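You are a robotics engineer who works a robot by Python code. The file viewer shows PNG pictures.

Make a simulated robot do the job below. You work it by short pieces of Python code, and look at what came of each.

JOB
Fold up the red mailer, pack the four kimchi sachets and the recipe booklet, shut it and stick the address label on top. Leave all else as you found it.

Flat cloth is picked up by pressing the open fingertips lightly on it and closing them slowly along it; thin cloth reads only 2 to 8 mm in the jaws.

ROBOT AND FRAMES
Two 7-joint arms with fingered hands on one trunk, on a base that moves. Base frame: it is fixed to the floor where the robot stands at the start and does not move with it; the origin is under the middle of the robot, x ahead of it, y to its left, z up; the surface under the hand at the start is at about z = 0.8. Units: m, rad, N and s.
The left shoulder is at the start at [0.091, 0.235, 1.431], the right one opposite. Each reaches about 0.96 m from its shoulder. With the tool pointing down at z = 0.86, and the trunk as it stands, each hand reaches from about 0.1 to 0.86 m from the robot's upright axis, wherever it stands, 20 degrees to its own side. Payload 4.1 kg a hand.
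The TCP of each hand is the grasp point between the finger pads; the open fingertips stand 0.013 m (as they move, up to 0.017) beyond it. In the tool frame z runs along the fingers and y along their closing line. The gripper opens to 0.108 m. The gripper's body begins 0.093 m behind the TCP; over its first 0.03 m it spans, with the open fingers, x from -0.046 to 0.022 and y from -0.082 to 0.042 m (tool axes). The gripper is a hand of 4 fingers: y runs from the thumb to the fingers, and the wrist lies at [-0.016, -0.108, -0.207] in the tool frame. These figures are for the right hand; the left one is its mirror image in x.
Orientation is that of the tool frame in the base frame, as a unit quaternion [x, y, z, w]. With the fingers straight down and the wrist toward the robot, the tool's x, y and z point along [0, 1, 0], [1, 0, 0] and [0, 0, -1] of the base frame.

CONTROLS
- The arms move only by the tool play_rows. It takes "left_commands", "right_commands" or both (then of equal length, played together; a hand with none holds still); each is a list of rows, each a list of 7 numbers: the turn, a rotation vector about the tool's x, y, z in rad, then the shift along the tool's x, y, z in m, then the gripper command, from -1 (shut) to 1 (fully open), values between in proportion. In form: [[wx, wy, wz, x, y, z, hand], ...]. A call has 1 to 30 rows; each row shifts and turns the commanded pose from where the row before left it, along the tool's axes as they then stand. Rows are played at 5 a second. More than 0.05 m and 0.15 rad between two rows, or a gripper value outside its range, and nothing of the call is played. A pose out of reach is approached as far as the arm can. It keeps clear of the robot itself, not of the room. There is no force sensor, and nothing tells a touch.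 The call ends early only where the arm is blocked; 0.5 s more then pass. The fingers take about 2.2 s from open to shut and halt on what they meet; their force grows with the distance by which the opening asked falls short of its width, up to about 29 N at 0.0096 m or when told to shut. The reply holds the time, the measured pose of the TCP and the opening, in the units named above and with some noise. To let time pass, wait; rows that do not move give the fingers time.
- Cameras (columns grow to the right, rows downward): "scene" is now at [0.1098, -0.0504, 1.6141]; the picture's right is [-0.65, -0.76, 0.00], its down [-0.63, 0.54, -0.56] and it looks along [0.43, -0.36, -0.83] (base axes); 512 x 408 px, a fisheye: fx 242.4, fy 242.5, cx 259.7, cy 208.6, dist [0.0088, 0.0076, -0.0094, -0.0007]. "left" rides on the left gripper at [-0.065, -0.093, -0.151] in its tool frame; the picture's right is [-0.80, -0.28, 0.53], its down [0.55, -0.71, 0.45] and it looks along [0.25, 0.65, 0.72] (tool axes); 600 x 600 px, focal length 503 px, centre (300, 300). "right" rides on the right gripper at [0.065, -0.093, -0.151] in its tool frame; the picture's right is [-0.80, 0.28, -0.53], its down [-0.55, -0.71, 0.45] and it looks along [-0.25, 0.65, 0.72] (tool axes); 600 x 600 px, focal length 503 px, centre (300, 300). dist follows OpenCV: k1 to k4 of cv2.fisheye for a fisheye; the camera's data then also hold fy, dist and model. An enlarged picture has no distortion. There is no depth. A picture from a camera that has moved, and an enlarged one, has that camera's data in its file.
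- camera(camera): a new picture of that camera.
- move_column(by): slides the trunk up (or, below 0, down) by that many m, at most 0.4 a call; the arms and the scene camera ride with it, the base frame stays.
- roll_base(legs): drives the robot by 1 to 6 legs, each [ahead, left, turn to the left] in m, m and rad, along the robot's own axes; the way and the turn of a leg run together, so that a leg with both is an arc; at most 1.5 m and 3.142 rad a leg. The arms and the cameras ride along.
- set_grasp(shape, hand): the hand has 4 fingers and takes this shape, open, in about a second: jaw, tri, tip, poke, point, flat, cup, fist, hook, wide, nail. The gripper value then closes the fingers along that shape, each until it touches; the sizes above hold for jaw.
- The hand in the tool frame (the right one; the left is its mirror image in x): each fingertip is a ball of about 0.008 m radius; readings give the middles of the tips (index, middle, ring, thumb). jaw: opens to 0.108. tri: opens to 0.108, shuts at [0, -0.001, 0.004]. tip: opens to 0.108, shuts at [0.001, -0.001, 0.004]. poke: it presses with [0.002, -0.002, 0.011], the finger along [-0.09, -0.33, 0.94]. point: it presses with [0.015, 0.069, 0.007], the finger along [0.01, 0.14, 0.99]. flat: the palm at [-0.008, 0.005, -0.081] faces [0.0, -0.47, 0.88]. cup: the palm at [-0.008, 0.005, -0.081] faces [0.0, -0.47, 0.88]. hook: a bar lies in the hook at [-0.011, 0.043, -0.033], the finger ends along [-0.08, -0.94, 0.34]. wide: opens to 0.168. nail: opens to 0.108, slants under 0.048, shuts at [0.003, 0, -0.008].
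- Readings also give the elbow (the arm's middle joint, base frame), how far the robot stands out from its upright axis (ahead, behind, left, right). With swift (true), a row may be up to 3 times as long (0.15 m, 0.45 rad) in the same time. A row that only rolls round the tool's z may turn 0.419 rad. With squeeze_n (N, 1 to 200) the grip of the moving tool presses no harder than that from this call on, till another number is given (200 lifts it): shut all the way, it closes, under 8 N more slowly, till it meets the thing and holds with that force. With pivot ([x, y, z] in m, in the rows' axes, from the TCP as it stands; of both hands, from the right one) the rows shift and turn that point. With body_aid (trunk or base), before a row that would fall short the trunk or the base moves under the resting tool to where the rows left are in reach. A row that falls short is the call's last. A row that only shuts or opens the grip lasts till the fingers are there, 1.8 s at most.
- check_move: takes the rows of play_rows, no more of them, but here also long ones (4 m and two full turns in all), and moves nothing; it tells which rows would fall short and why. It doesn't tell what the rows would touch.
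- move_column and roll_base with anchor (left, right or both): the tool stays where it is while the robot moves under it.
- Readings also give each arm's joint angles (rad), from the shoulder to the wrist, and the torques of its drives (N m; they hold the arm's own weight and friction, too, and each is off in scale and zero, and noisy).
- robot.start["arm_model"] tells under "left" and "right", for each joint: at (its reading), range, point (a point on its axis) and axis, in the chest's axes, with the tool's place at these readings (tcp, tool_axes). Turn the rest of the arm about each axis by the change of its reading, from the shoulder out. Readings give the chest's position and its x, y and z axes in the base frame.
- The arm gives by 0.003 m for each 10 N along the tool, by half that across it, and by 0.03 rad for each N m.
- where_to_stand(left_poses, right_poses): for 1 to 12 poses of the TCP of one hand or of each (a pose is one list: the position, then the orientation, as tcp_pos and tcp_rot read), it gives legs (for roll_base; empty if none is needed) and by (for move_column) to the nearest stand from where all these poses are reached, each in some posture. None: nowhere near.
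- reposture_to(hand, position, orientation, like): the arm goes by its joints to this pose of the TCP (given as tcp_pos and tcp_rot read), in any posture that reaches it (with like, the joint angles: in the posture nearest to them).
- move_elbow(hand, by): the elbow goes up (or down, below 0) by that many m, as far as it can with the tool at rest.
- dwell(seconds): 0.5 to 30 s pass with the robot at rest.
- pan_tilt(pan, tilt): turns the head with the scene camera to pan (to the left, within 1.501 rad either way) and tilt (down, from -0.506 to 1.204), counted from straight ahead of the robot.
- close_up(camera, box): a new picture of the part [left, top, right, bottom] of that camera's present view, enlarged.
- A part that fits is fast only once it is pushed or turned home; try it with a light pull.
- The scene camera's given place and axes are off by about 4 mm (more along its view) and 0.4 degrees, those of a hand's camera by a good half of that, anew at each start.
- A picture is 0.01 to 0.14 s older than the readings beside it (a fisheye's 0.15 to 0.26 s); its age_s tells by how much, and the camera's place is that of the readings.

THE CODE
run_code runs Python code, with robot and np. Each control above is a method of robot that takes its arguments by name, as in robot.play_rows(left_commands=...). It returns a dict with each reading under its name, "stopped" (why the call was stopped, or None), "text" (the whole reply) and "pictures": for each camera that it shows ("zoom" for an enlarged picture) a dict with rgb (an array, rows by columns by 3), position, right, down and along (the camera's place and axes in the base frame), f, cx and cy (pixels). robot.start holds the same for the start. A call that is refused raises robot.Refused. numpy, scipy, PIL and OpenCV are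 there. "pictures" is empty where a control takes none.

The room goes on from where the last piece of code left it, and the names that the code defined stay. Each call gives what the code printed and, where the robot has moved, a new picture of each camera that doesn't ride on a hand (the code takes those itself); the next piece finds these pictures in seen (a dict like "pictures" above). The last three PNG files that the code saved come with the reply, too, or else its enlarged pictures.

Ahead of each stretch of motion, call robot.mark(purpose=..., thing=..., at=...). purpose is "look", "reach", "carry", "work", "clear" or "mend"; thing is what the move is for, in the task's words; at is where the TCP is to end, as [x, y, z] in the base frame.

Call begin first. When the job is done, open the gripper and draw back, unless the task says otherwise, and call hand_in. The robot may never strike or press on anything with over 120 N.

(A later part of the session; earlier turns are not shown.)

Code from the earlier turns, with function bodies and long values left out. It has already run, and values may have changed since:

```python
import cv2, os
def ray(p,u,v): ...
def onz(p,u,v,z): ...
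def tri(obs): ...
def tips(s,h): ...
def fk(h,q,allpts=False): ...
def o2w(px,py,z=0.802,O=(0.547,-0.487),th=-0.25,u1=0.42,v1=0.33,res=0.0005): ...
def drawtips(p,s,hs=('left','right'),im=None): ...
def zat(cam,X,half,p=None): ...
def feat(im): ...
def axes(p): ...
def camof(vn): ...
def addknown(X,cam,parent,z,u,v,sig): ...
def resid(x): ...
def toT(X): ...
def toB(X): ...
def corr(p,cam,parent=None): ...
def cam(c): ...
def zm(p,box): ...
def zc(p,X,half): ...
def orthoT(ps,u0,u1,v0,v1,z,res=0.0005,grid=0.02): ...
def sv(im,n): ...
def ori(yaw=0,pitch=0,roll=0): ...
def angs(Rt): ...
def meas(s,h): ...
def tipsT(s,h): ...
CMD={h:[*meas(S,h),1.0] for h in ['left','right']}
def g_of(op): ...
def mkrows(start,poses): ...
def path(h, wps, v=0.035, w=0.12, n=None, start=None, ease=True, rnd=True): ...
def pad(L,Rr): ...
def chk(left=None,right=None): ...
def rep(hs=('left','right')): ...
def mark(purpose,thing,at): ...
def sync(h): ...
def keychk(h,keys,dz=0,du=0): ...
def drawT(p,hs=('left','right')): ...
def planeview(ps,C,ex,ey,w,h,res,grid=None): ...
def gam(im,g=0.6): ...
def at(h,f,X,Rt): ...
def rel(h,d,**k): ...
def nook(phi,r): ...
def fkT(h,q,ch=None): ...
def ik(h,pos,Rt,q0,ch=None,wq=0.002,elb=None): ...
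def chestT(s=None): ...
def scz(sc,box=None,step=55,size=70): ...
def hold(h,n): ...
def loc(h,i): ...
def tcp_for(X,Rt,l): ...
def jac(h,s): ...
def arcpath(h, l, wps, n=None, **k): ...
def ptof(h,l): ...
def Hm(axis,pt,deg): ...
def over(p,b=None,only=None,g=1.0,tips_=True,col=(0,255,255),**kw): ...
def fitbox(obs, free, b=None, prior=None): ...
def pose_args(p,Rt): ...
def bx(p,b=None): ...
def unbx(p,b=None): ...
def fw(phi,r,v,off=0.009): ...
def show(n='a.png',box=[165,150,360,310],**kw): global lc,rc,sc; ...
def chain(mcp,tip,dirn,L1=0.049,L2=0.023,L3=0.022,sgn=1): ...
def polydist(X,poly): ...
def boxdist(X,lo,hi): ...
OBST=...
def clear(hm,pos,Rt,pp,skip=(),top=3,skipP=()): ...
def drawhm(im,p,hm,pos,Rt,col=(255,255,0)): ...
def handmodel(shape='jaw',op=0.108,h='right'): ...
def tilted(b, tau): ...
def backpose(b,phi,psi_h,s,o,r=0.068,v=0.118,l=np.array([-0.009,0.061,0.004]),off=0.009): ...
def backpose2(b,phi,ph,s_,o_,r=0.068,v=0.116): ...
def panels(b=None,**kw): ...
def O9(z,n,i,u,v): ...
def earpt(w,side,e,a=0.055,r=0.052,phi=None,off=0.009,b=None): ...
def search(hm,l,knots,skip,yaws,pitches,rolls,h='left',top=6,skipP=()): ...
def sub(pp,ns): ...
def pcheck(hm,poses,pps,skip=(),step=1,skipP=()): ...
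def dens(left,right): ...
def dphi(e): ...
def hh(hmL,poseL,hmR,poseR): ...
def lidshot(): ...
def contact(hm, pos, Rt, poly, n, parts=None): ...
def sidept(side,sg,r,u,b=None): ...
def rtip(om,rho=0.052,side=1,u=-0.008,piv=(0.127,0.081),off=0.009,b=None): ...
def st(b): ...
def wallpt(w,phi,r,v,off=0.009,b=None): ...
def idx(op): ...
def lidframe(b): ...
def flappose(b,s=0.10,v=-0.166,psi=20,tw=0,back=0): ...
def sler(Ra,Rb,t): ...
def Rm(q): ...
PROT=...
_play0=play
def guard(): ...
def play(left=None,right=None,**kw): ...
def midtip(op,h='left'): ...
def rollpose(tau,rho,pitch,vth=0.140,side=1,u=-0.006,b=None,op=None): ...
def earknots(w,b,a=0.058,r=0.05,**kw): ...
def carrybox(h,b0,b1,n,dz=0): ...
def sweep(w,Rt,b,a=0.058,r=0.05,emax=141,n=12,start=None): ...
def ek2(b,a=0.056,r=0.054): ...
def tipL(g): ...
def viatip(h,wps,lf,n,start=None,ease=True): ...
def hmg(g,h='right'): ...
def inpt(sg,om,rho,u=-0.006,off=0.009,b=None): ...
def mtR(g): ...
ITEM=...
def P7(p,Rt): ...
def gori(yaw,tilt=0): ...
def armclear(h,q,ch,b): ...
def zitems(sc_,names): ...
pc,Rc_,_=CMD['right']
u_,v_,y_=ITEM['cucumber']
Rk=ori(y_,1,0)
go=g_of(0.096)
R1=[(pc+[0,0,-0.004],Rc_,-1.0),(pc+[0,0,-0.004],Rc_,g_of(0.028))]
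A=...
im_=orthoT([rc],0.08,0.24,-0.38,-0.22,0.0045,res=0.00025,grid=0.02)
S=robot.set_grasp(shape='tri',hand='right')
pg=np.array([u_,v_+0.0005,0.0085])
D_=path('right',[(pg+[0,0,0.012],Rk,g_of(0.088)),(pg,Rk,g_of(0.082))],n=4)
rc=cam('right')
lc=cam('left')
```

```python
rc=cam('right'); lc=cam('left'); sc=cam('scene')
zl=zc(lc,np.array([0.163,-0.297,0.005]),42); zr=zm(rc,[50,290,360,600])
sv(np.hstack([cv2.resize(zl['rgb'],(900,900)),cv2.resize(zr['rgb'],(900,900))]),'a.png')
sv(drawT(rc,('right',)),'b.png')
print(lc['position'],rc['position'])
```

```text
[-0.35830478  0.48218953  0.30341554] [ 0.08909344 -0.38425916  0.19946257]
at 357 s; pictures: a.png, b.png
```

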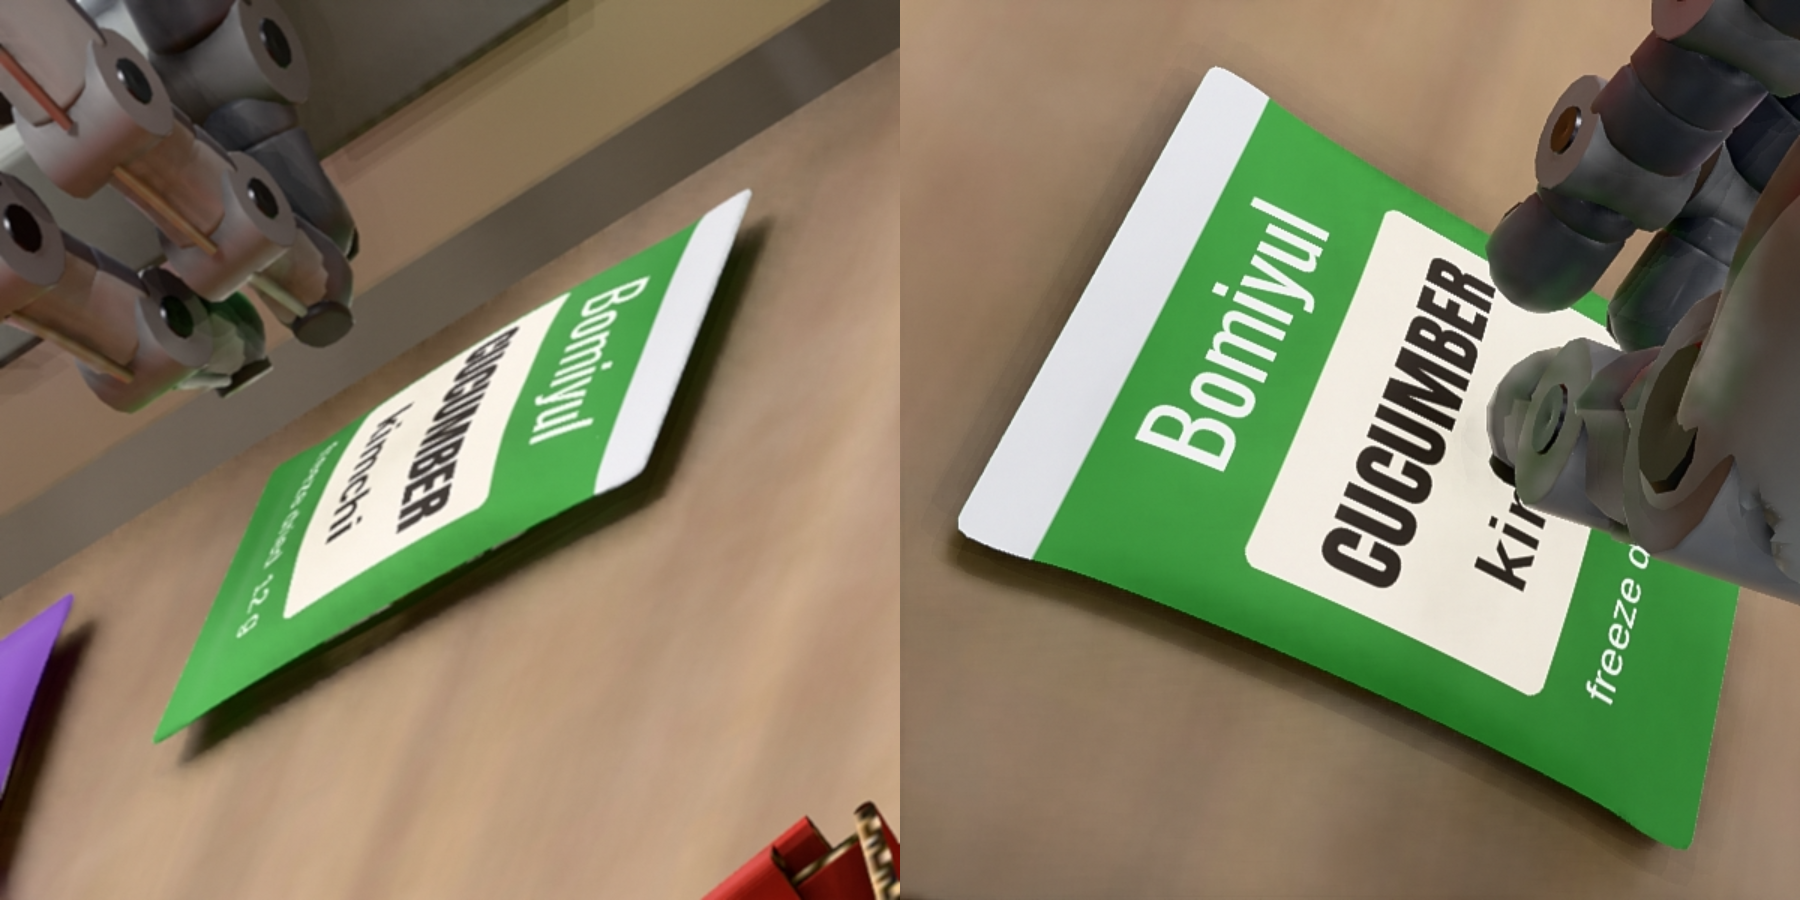

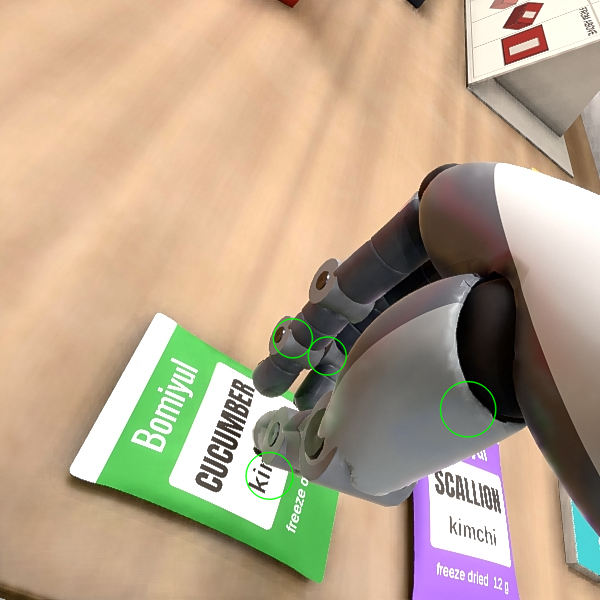

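```python
import inspect
sc=cam('scene'); rc=cam('right'); lc=cam('left')
sv(np.hstack([cv2.resize(sc['rgb'],(753,600)),rc['rgb']]),'a.png')
rep()
o=orthoT([zm(sc,[230,60,420,250])],0.05,0.6,-0.40,0.25,0.005,res=0.0007,grid=0.05)
sv(o,'b.png')
```

```text
left tcp [-254.4  419.4  159.9] err [ 0.7 -1.1  0.2] ang [-62.8   5.    0. ] rerr 0.002 open 0.1057 jaw
   tips [[-234.3, 360.6, 161.7], [-216.8, 368.5, 161.4], [-201.5, 377.0, 166.0], [-276.3, 476.8, 153.5]]
   q [0.056, 1.749, -0.833, 2.231, -0.878, 0.572, 1.489] elbow [-0.56  0.62  0.54]
   tau [7.02, 15.66, 7.47, 2.11, 0.76, 0.28, -0.11]
right tcp [ 162.8 -293.5   48.2] err [-0.2  0.5 -0.3] ang [85.1  1.  -0.2] rerr 0.006 open 0.0421 tri
   tips [[156.5, -265.2, 44.6], [173.7, -264.5, 44.9], [188.2, -304.7, 107.8], [161.9, -321.3, 44.4]]
   q [0.7, 1.71, -1.859, 1.772, 0.166, 0.485, 0.63] elbow [-0.   -0.48  0.54]
   tau [6.94, 16.37, 3.92, 0.15, 0.24, 0.74, 0.09]
t 355.9 chest [-0.386  0.02   0.493]
at 357 s; pictures: a.png, b.png
```

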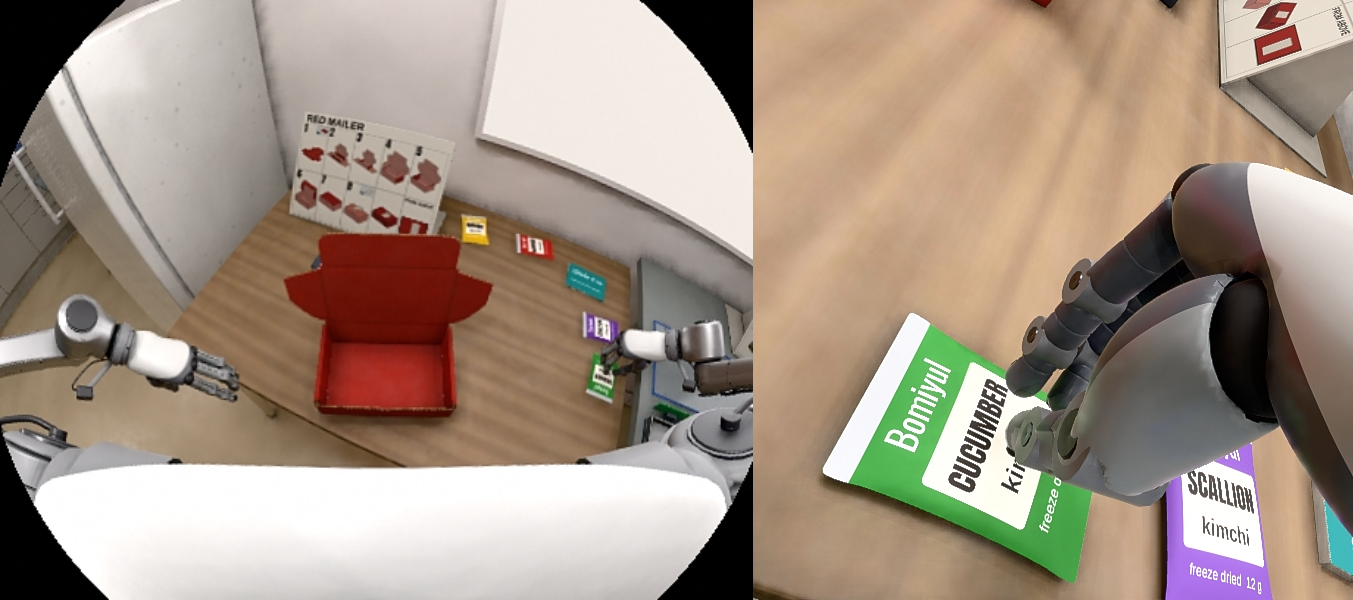

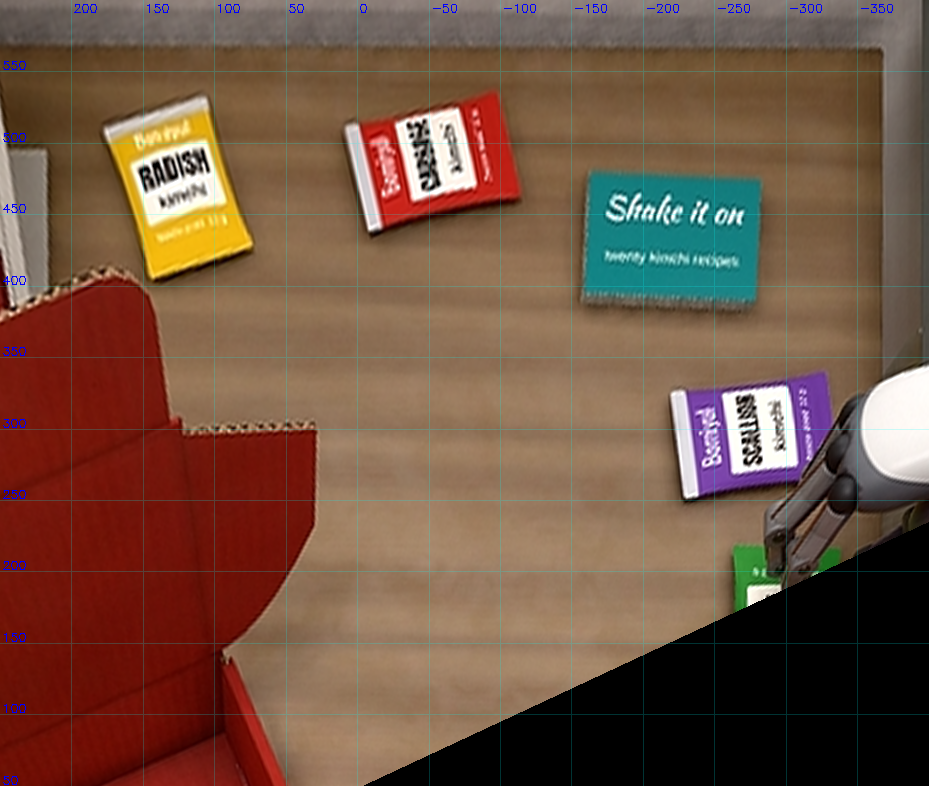

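```python
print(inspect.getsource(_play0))
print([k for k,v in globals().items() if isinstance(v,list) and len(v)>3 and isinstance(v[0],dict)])
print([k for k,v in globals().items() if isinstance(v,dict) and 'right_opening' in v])
z1=zm(rc,[50,300,350,600]); z2=zm(rc,[220,300,400,480])
print(z1['rgb'].shape)
sv(np.hstack([z1['rgb'],z2['rgb']]),'a.png')
```

```text
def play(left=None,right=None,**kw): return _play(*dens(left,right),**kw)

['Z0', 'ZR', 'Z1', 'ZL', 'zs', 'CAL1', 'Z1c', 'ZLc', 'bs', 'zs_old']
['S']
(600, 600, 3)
at 357 s; pictures: a.png
```

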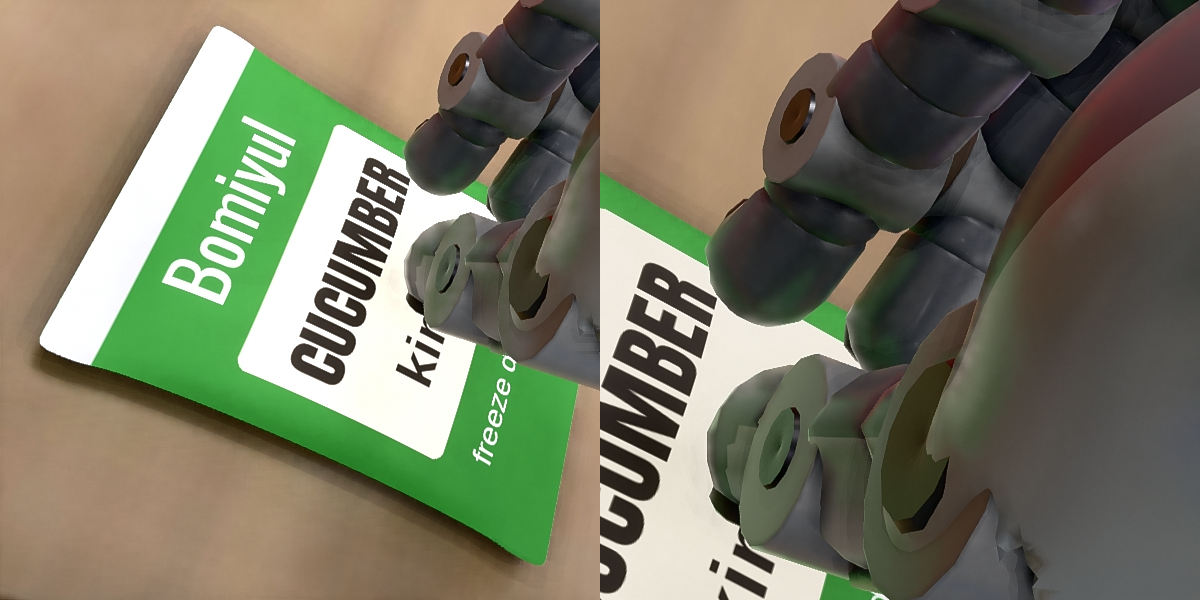

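```python
o=orthoT([rc],0.08,0.24,-0.37,-0.22,0.005,res=0.00025,grid=0.02)
sv(o,'b.png')
for uv in [(162,312),(70,471),(322,583)]:
    print((onz(rc,uv,0.005)*1000).round(1))
```

```text
Traceback (most recent call last):
  File "code163", line 4, in <module>
    print((onz(rc,uv,0.005)*1000).round(1))
           ~~~^^^^^^^^^^^^^
TypeError: onz() missing 1 required positional argument: 'z'
at 357 s; pictures: b.png
```

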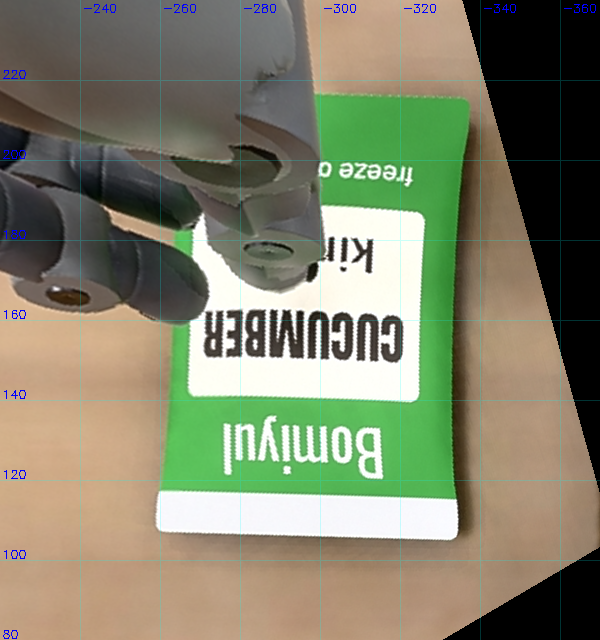

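```python
ITEM['cucumber']=(0.1613,-0.298,88.5)
c=np.array([0.160,-0.298,0]); Rg=ori(88.5,0.5,0)
mark('mend','cucumber kimchi sachet',c+[0,0,0.010])
CMD['right'][2]=g_of(0.05)
ps=path('right',[(c+[0,0,0.032],Rg,g_of(0.086))],n=4,ease=False)
ps+=path('right',[(c+[0,0,0.0105],Rg,g_of(0.086))],n=4,start=ps[-1])
play(right=ps,squeeze_n=200); rep(['right'])
rc=cam('right'); sv(rc['rgb'],'a.png')
```

```text
Traceback (most recent call last):
  File "code164", line 7, in <module>
    play(right=ps,squeeze_n=200); rep(['right'])
    ~~~~^^^^^^^^^^^^^^^^^^^^^^^^
  File "code118", line 11, in play
    guard(); return _play0(left,right,**kw)
    ~~~~~^^
  File "code118", line 9, in guard
    assert not bad,bad
           ^^^^^^^
AssertionError: ['f']
at 357 s; pictures: none, as the robot has not moved
```

```python
f=PROT['f']; print(sorted(PROT))
play(right=ps,squeeze_n=200); rep(['right'])
rc=cam('right'); sv(rc['rgb'],'a.png')
```

```text
['AM', 'CC', 'Hm', 'Image', 'JT', 'O9', 'OBST', 'OT', 'R', 'R0', 'RT', 'Rm', 'Slerp', 'TIP', 'ZM', '_hm', '_pan', '_play', 'addknown', 'angs', 'arcpath', 'at', 'axes', 'backpose', 'backpose2', 'boxdist', 'bx', 'cam', 'camof', 'chain', 'chestT', 'chk', 'clear', 'contact', 'corr', 'cv2', 'dens', 'dphi', 'drawT', 'drawhm', 'drawtips', 'earpt', 'f', 'feat', 'fitbox', 'fk', 'fkT', 'flappose', 'fw', 'g_of', 'gam', 'handmodel', 'hh', 'hold', 'idx', 'ik', 'jac', 'keychk', 'least_squares', 'lidframe', 'lidshot', 'loc', 'mark', 'meas', 'mkrows', 'nook', 'np', 'o2w', 'onz', 'ori', 'ortho', 'ortho2', 'orthoT', 'over', 'pad', 'panels', 'path', 'pcheck', 'planeview', 'play', 'polydist', 'pose_args', 'proj', 'ptof', 'ray', 'rel', 'rep', 'resid', 'robot', 'rtip', 'save', 'scz', 'search', 'show', 'sidept', 'sler', 'st', 'sub', 'sv', 'sync', 'tcp_for', 'tilted',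 'tips', 'tipsT', 'toB', 'toT', 'tri', 'unbx', 'wallpt', 'zat', 'zc', 'zm', 'zoom']
right tcp [ 159.4 -299.2   10.7] err [-0.6 -1.2  0.2] ang [88.7  0.6 -0.1] rerr 0.004 open 0.087 tri
   tips [[151.1, -249.5, 6.2], [169.7, -247.5, 7.4], [185.5, -308.4, 70.4], [164.1, -351.7, 8.4]]
   q [0.648, 1.627, -1.85, 1.679, 0.176, 0.517, 0.557] elbow [ 0.01 -0.47  0.5 ]
   tau [7.26, 17.59, 3.69, 0.74, 0.27, 0.65, 0.0]
t 359.4 chest [-0.386  0.02   0.493]
right tcp [ 159.4 -299.2   10.7] err [-0.6 -1.2  0.2] ang [88.7  0.6 -0.1] rerr 0.004 open 0.087 tri
   tips [[151.1, -249.5, 6.2], [169.7, -247.5, 7.4], [185.5, -308.4, 70.4], [164.1, -351.7, 8.4]]
   q [0.648, 1.627, -1.85, 1.679, 0.176, 0.517, 0.557] elbow [ 0.01 -0.47  0.5 ]
   tau [7.26, 17.59, 3.69, 0.74, 0.27, 0.65, 0.0]
t 359.4 chest [-0.386  0.02   0.493]
at 359 s; pictures: scene, a.png
```

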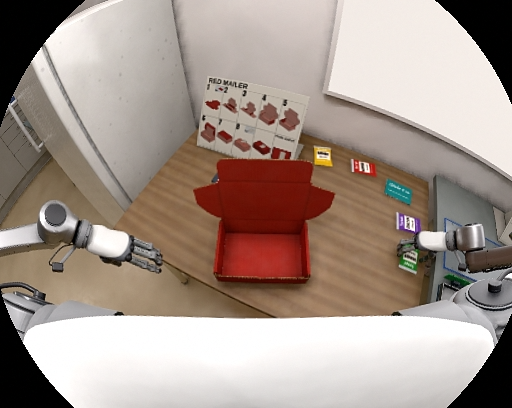

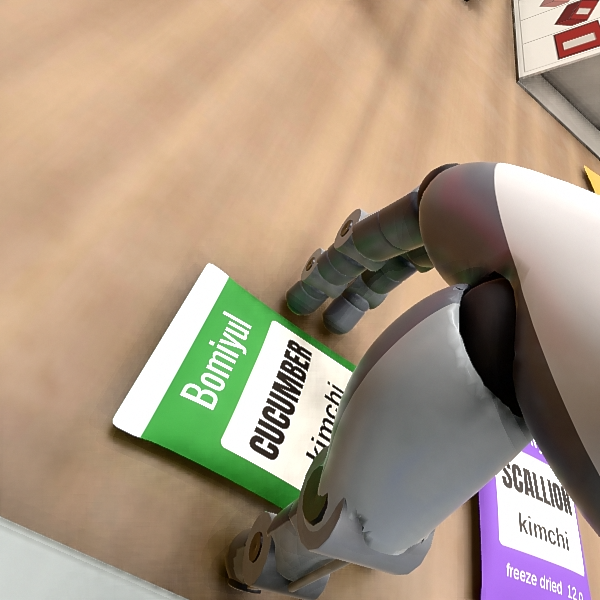

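```python
tau0=np.array(S['right_joint torques'])
mark('mend','cucumber kimchi sachet',c+[0,0,0.009])
ps=[(c+[0,0,0.0095],Rg,g_of(0.076)),(c+[0,0,0.009],Rg,g_of(0.066)),(c+[0,0,0.009],Rg,g_of(0.056)),(c+[0,0,0.009],Rg,g_of(0.056))]
play(right=ps,quiet=True); rep(['right'])
rc=cam('right'); sv(np.hstack([rc['rgb'],zm(rc,[250,230,430,410])['rgb'],zm(rc,[200,420,380,600])['rgb']]),'a.png')
```

```text
right tcp [ 159.2 -298.7   10.8] err [-0.8 -0.7  1.8] ang [88.8  0.6 -0.1] rerr 0.006 open 0.068 tri
   tips [[149.7, -257.8, 7.5], [168.3, -258.0, 7.6], [186.4, -306.4, 72.0], [163.4, -342.6, 7.6]]
   q [0.648, 1.625, -1.85, 1.681, 0.175, 0.513, 0.559] elbow [ 0.01 -0.48  0.51]
   tau [6.73, 16.27, 2.34, 0.65, 0.03, 0.29, 0.08]
t 360.7 chest [-0.387  0.02   0.493]
at 361 s; pictures: scene, a.png
```

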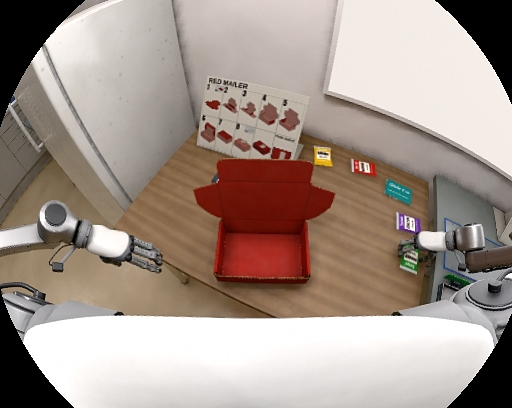

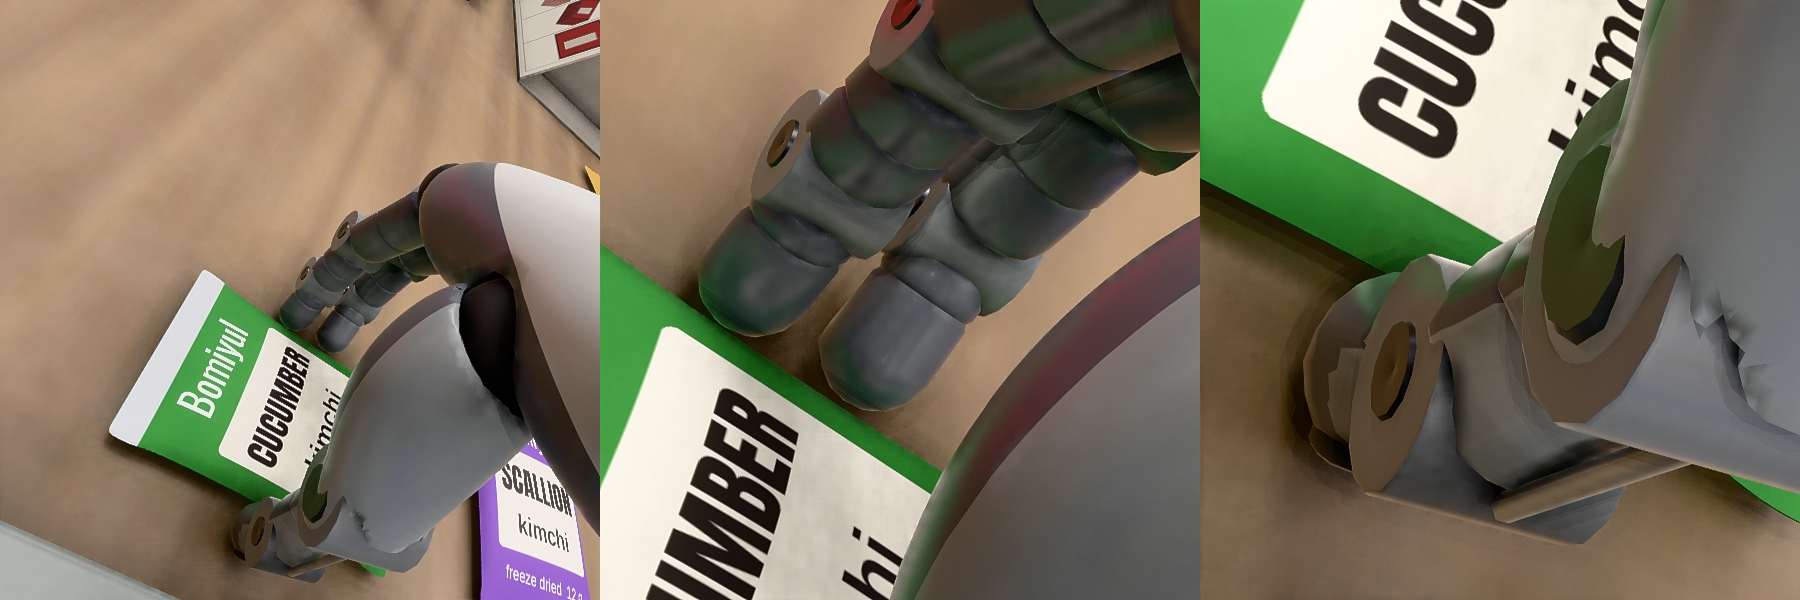

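```python
o=orthoT([rc],0.08,0.24,-0.37,-0.22,0.005,res=0.00025,grid=0.02)
sc=cam('scene'); z=zm(sc,[385,230,435,280])
sv(np.hstack([cv2.resize(o,(562,600)),cv2.resize(z['rgb'],(600,600))]),'b.png'); sv(o,'a.png')
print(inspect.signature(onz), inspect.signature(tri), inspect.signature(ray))
```

```text
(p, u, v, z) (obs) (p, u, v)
at 361 s; pictures: b.png, a.png
```

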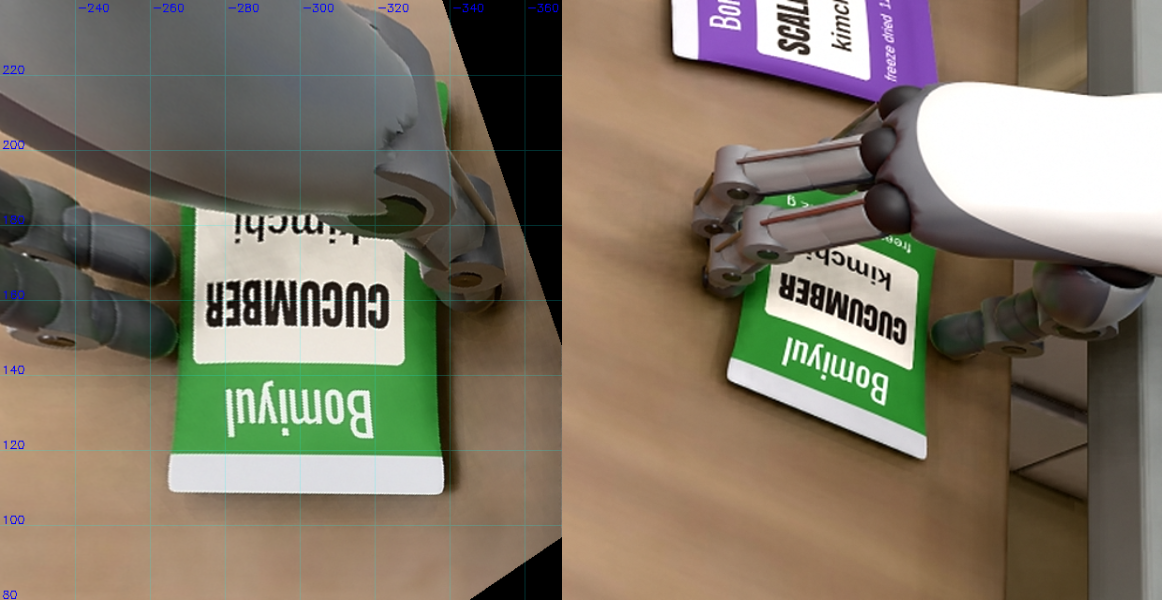

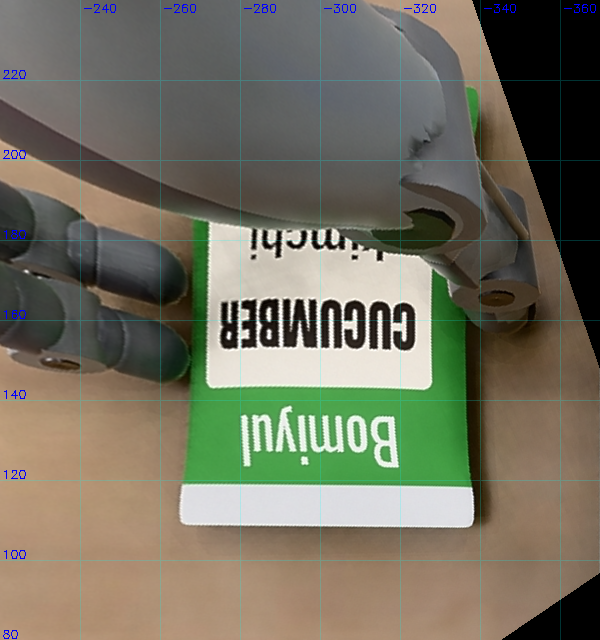

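```python
mark('carry','cucumber kimchi sachet',c+[0,0,0.03])
g_=CMD['right'][2]
ps=[(c+[0,0,z_],Rg,g_) for z_ in (0.0105,0.012,0.014,0.017,0.022,0.028)]
play(right=ps,quiet=True); rep(['right'])
rc=cam('right'); sc=cam('scene'); sv(np.hstack([rc['rgb'],cv2.resize(zm(sc,[380,225,440,285])['rgb'],(600,600))]),'a.png')
```

```text
right tcp [ 159.4 -298.6   28.7] err [-0.6 -0.6  0.7] ang [88.7  0.6 -0.1] rerr 0.004 open 0.0467 tri
   tips [[150.8, -266.2, 25.1], [169.0, -266.6, 25.4], [186.0, -307.1, 92.9], [160.4, -328.5, 26.4]]
   q [0.675, 1.663, -1.859, 1.707, 0.136, 0.522, 0.6] elbow [ 0.   -0.48  0.52]
   tau [7.81, 16.74, 3.81, 0.78, 0.27, 0.64, 0.06]
t 362.4 chest [-0.386  0.02   0.493]
at 362 s; pictures: scene, a.png
```

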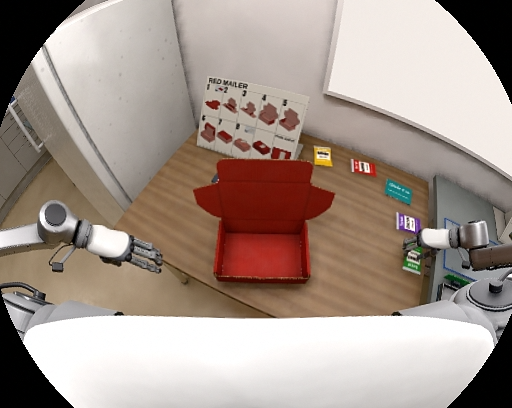

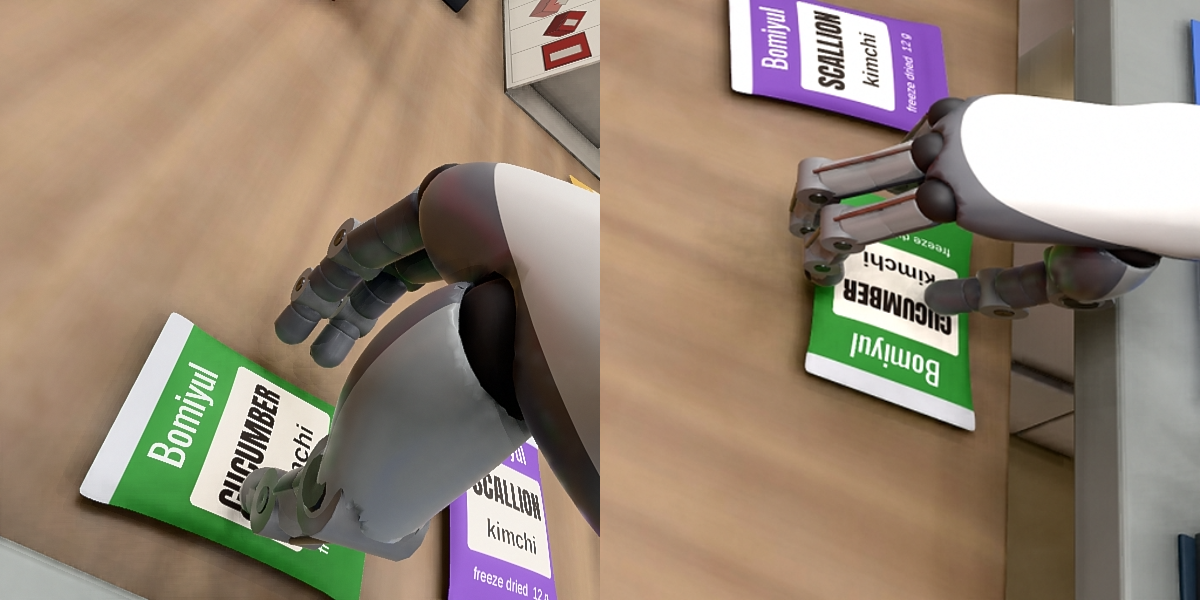

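```python
o=orthoT([rc],0.08,0.24,-0.39,-0.24,0.005,res=0.00025,grid=0.02)
o2=orthoT([sc],-0.30,0.1,-0.42,0.1,0.0,res=0.000625,grid=0.05)
sv(np.hstack([o,o2]),'a.png')
print(robot.start['arm_model']['right'])
```

```text
{'at': [-0.77877, 1.82317, -0.21852, 2.15653, -0.2337, -0.36216, 1.9052], 'range': [[-1.15192, 2.96706], [-0.40143, 2.56563], [-2.56563, 2.56563], [0.03491, 2.51327], [-2.86234, 2.86234], [-2.00713, 2.00713], [-3.00197, 3.00197]], 'point': [[0.0657, -0.1625, 0.0009], [0.0504, -0.2342, 0.007], [0.0465, -0.3449, 0.0374], [0.0545, -0.6107, 0.0831], [0.1131, -0.6051, -0.0102], [0.2683, -0.5089, -0.1561], [0.3016, -0.509, -0.1999]], 'axis': [[-0.0009, -0.9547, 0.2977], [-0.7138, 0.2091, 0.6684], [-0.0343, -0.9637, 0.2649], [0.8377, 0.1169, 0.5335], [0.4731, 0.3327, -0.8158], [0.7517, 0.3305, 0.5708], [0.6053, -0.0019, -0.796]], 'slides': [False, False, False, False, False, False, False], 'tcp': [0.3774, -0.4932, -0.3626], 'tool_axes': [[-0.0007, 1.0, -0.003], [1.0, 0.0008, 0.0043], [0.0043, -0.003, -1.0]]}
at 362 s; pictures: a.png
```

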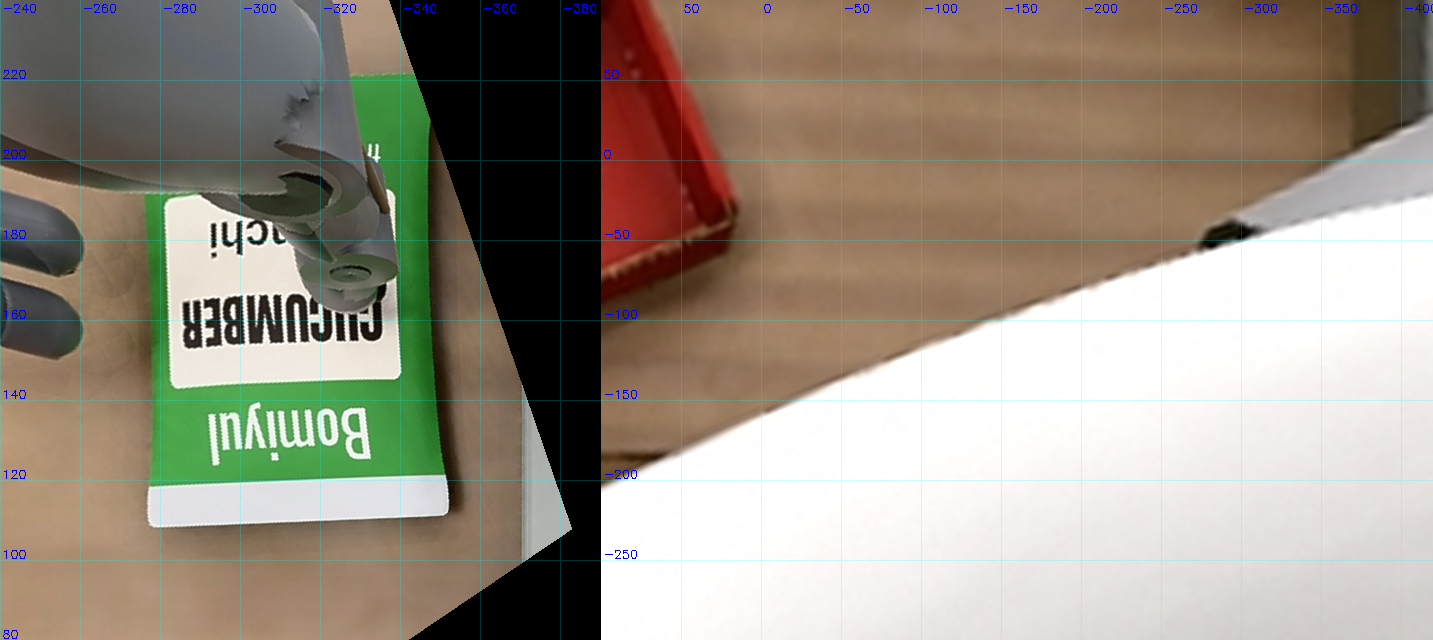

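```python
q0=np.array(S['right_joint angles']); ch=chestT()
for v_ in (-0.30,-0.22,-0.15,-0.08):
    q=q0.copy()
    for t_ in np.linspace(0,1,8):
        q,e,el=ik('right',np.array([0.13+(-0.205-0.13)*t_,-0.312+(v_+0.312)*t_,0.008]),ori(90,0,0),q,ch)
    print(v_,q.round(2),round(e,4),el.round(2))
for v_ in (-0.28,-0.2,-0.12):
    ps=path('right',[((0.13,-0.312,0.01),ori(92,0,0),0.4),((-0.205,v_,0.01),ori(90,0,0),0.4),((-0.205,v_,0.004),None,None),((-0.19,v_+0.03,0.06),None,None),(bx((-0.03,-0.2,0.14)),ori(110,0,0),None),(bx((-0.025,0.043,0.13)),ori(116,0,0),None),(bx((-0.025,0.043,0.016)),None,None)],n=30)
    chk(right=ps)
```

```text
-0.3 [-0.13  1.72 -1.6   2.44  1.79  0.36 -1.57] 0.0 [-0.08 -0.52  0.52]
-0.22 [-1.02  1.27 -0.62  2.42  0.18 -0.24 -0.22] 0.0 [-0.27 -0.55  0.46]
-0.15 [-0.75  1.2  -0.89  2.46 -0.09 -0.45  0.06] 0.0 [-0.24 -0.54  0.39]
-0.08 [-0.46  1.09 -1.17  2.49 -0.21 -0.69  0.22] 0.0 [-0.21 -0.51  0.32]
every row is in reach
right fingertips at the last pose, as now bent (base frame): [[0.505, -0.248, 0.814], [0.523, -0.245, 0.814], [0.549, -0.281, 0.879], [0.531, -0.313, 0.815]]
every row is in reach
right fingertips at the last pose, as now bent (base frame): [[0.505, -0.249, 0.814], [0.523, -0.245, 0.814], [0.549, -0.282, 0.879], [0.531, -0.313, 0.815]]
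every row is in reach
right fingertips at the last pose, as now bent (base frame): [[0.506, -0.249, 0.814], [0.523, -0.245, 0.814], [0.549, -0.282, 0.879], [0.531, -0.313, 0.815]]
at 362 s; pictures: scene
```

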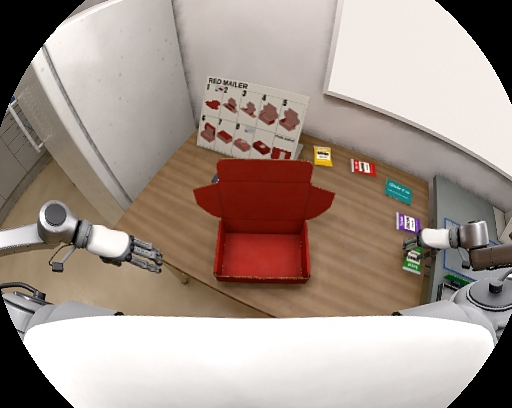

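```python
OFF=0.032
def sgrip(u_,v_,yaw,z_,tilt=0,off=OFF):
    Rt=ori(yaw,0.5,0); p=np.array([u_,v_,z_])+off*np.array([Rt[0,0],Rt[1,0],0]); return p,Rt
p,Rg=sgrip(0.166,-0.3125,92,0.0098)
mark('mend','cucumber kimchi sachet',p)
CMD['right'][2]=g_of(0.056)
ps=path('right',[(p+[0,0,0.018],Rg,g_of(0.088))],n=4,ease=False)
ps+=path('right',[(p,Rg,g_of(0.088))],n=3,start=ps[-1])
ps+=[(p,Rg,g_of(0.064))]
play(right=ps,squeeze_n=5,quiet=True); rep(['right'])
rc=cam('right'); sv(np.hstack([rc['rgb'],cv2.resize(orthoT([rc],0.08,0.23,-0.39,-0.24,0.005,res=0.00025,grid=0.02),(600,600))]),'a.png')
```

```text
right tcp [ 134.2 -314.8   10.2] err [ 0.1 -1.1  0.4] ang [91.9  0.6 -0.1] rerr 0.002 open 0.0682 tri
   tips [[122.8, -274.1, 6.7], [141.5, -272.1, 7.1], [162.2, -320.9, 74.9], [140.0, -357.9, 6.7]]
   q [0.672, 1.665, -1.927, 1.721, 0.188, 0.539, 0.464] elbow [ 0.   -0.48  0.52]
   tau [5.95, 16.67, 2.59, 0.39, 0.2, 0.54, 0.0]
t 365.5 chest [-0.385  0.021  0.489]
at 366 s; pictures: scene, a.png
```

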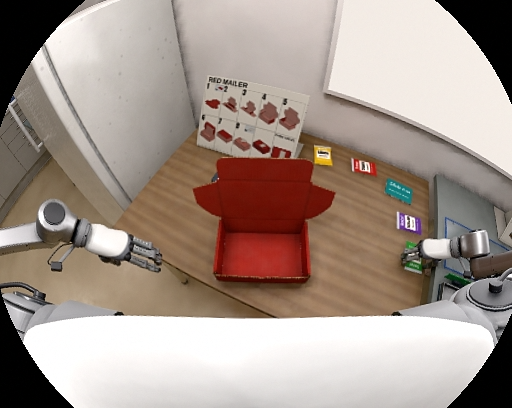

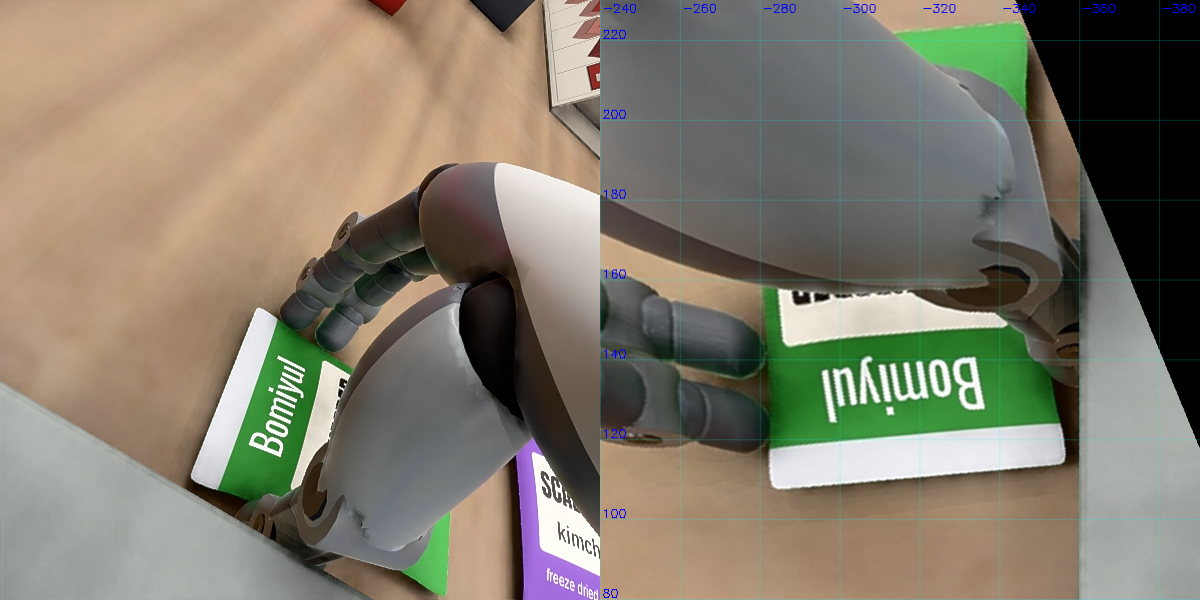

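```python
sc=cam('scene'); z=zm(sc,[385,180,475,270])
sv(np.hstack([z['rgb'],zm(rc,[100,400,300,600])['rgb']]),'a.png')
print(rc.keys(), rc['position'])
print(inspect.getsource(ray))
for uv in [(0,384),(330,598)]:
    print([ (onz(rc,uv[0],uv[1],z_)*1000).round(0) for z_ in (0,0.03,0.06,0.09)])
```

```text
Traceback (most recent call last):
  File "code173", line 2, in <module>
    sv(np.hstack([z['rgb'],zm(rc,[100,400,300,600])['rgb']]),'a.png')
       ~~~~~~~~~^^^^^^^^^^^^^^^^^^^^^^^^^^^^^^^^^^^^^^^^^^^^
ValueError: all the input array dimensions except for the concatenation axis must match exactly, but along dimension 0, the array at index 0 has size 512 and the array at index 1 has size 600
at 366 s; pictures: 922_zoom.png, 923_zoom.png
```

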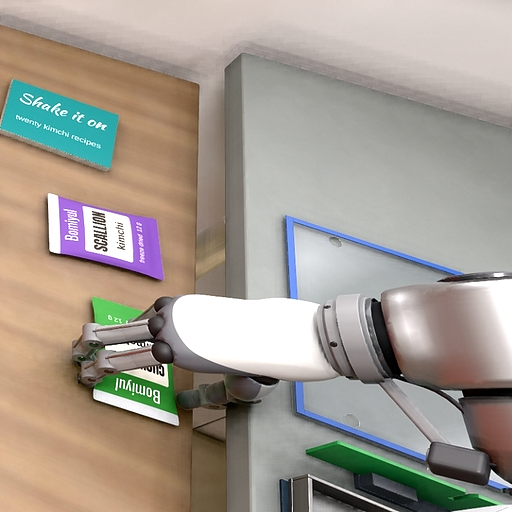

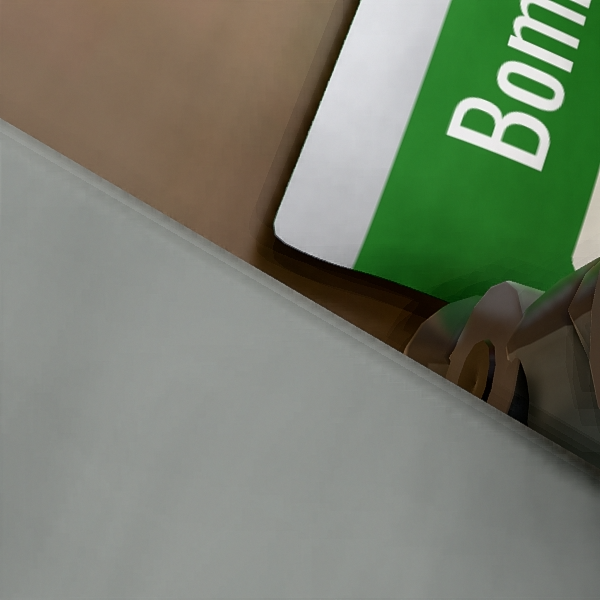

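```python
for z_ in (0,0.02,0.04,0.06,0.08):
    print(z_,'hand',[ (onz(rc,*uv,z_)*1000).round(0)[:2] for uv in [(100,440),(300,567)]],'scene',[(onz(z,*uv,z_)*1000).round(0)[:2] for uv in [(243,54),(244,300),(248,500)]], 'low', (onz(z,225,300,z_)*1000).round(0)[:2])
print(OBST)
```

```text
0 hand [array([  84., -358.]), array([ 164., -361.])] scene [array([ 650., -420.]), array([ 280., -415.]), array([  72., -414.])] low [ 272. -397.]
0.02 hand [array([  83., -365.]), array([ 153., -368.])] scene [array([ 623., -406.]), array([ 264., -401.]), array([  62., -400.])] low [ 256. -384.]
0.04 hand [array([  82., -372.]), array([ 142., -374.])] scene [array([ 596., -392.]), array([ 248., -387.]), array([  52., -387.])] low [ 240. -371.]
0.06 hand [array([  80., -378.]), array([ 130., -380.])] scene [array([ 569., -378.]), array([ 232., -373.]), array([  41., -373.])] low [ 224. -357.]
0.08 hand [array([  79., -385.]), array([ 119., -387.])] scene [array([ 542., -364.]), array([ 215., -359.]), array([  31., -359.])] low [ 208. -344.]
{'table': ([-0.185, -0.368, -0.03], [0.57, 0.7, 0]), 'disp': ([0.105, 0.31, 0], [0.235, 0.43, 0.075]), 'card': ([0.305, 0.22, 0], [0.5, 0.7, 0.3]), 'table2': ([-0.17, -1.5, -0.03], [0.6, -0.385, 0.03])}
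at 366 s; pictures: none, as the robot has not moved
```

```python
OBST['table2']=([-0.2,-1.5,0.02],[0.6,-0.378,0.056])
g_=CMD['right'][2]; Rg=ori(88,0.5,0)
mark('carry','cucumber kimchi sachet',(-0.199,-0.22,0.0095))
ps=path('right',[((0.085,-0.292,0.0095),None,None),((-0.199,-0.22,0.0095),Rg,None)],n=15)
play(right=ps,quiet=True); rep(['right'])
rc=cam('right'); sv(np.hstack([rc['rgb'],cv2.resize(orthoT([rc],-0.25,-0.10,-0.295,-0.145,0.003,res=0.00025,grid=0.02),(600,600))]),'a.png')
```

```text
right tcp [-198.9 -221.3    9.8] err [ 0.1 -1.3  0.3] ang [88.2  0.8  0.1] rerr 0.007 open 0.0639 tri
   tips [[-206.5, -182.4, 6.9], [-188.5, -181.5, 6.1], [-172.0, -230.6, 69.7], [-196.1, -261.8, 6.6]]
   q [-1.086, 1.208, -0.499, 2.463, 0.415, -0.298, -0.443] elbow [-0.29 -0.55  0.46]
   tau [-7.51, 8.21, 0.3, 7.68, -0.55, 0.69, 0.1]
t 369.6 chest [-0.39   0.021  0.488]
at 370 s; pictures: scene, a.png
```

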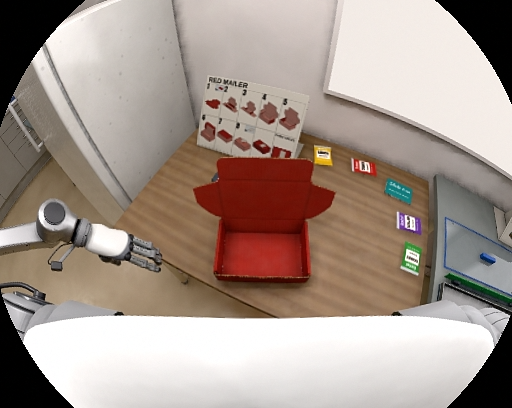

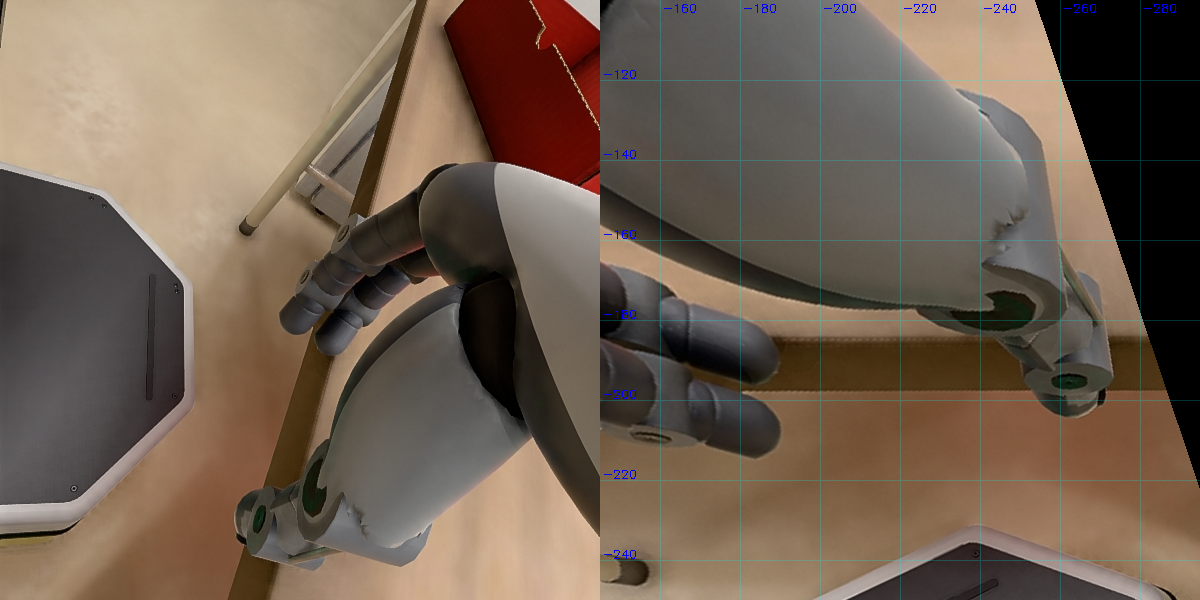

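```python
sc=cam('scene'); z=zm(sc,[385,205,450,290])
o=orthoT([z],0.05,0.35,-0.39,-0.19,0.005,res=0.0004,grid=0.02)
sv(o,'a.png')
```

```text
at 370 s; pictures: a.png
```

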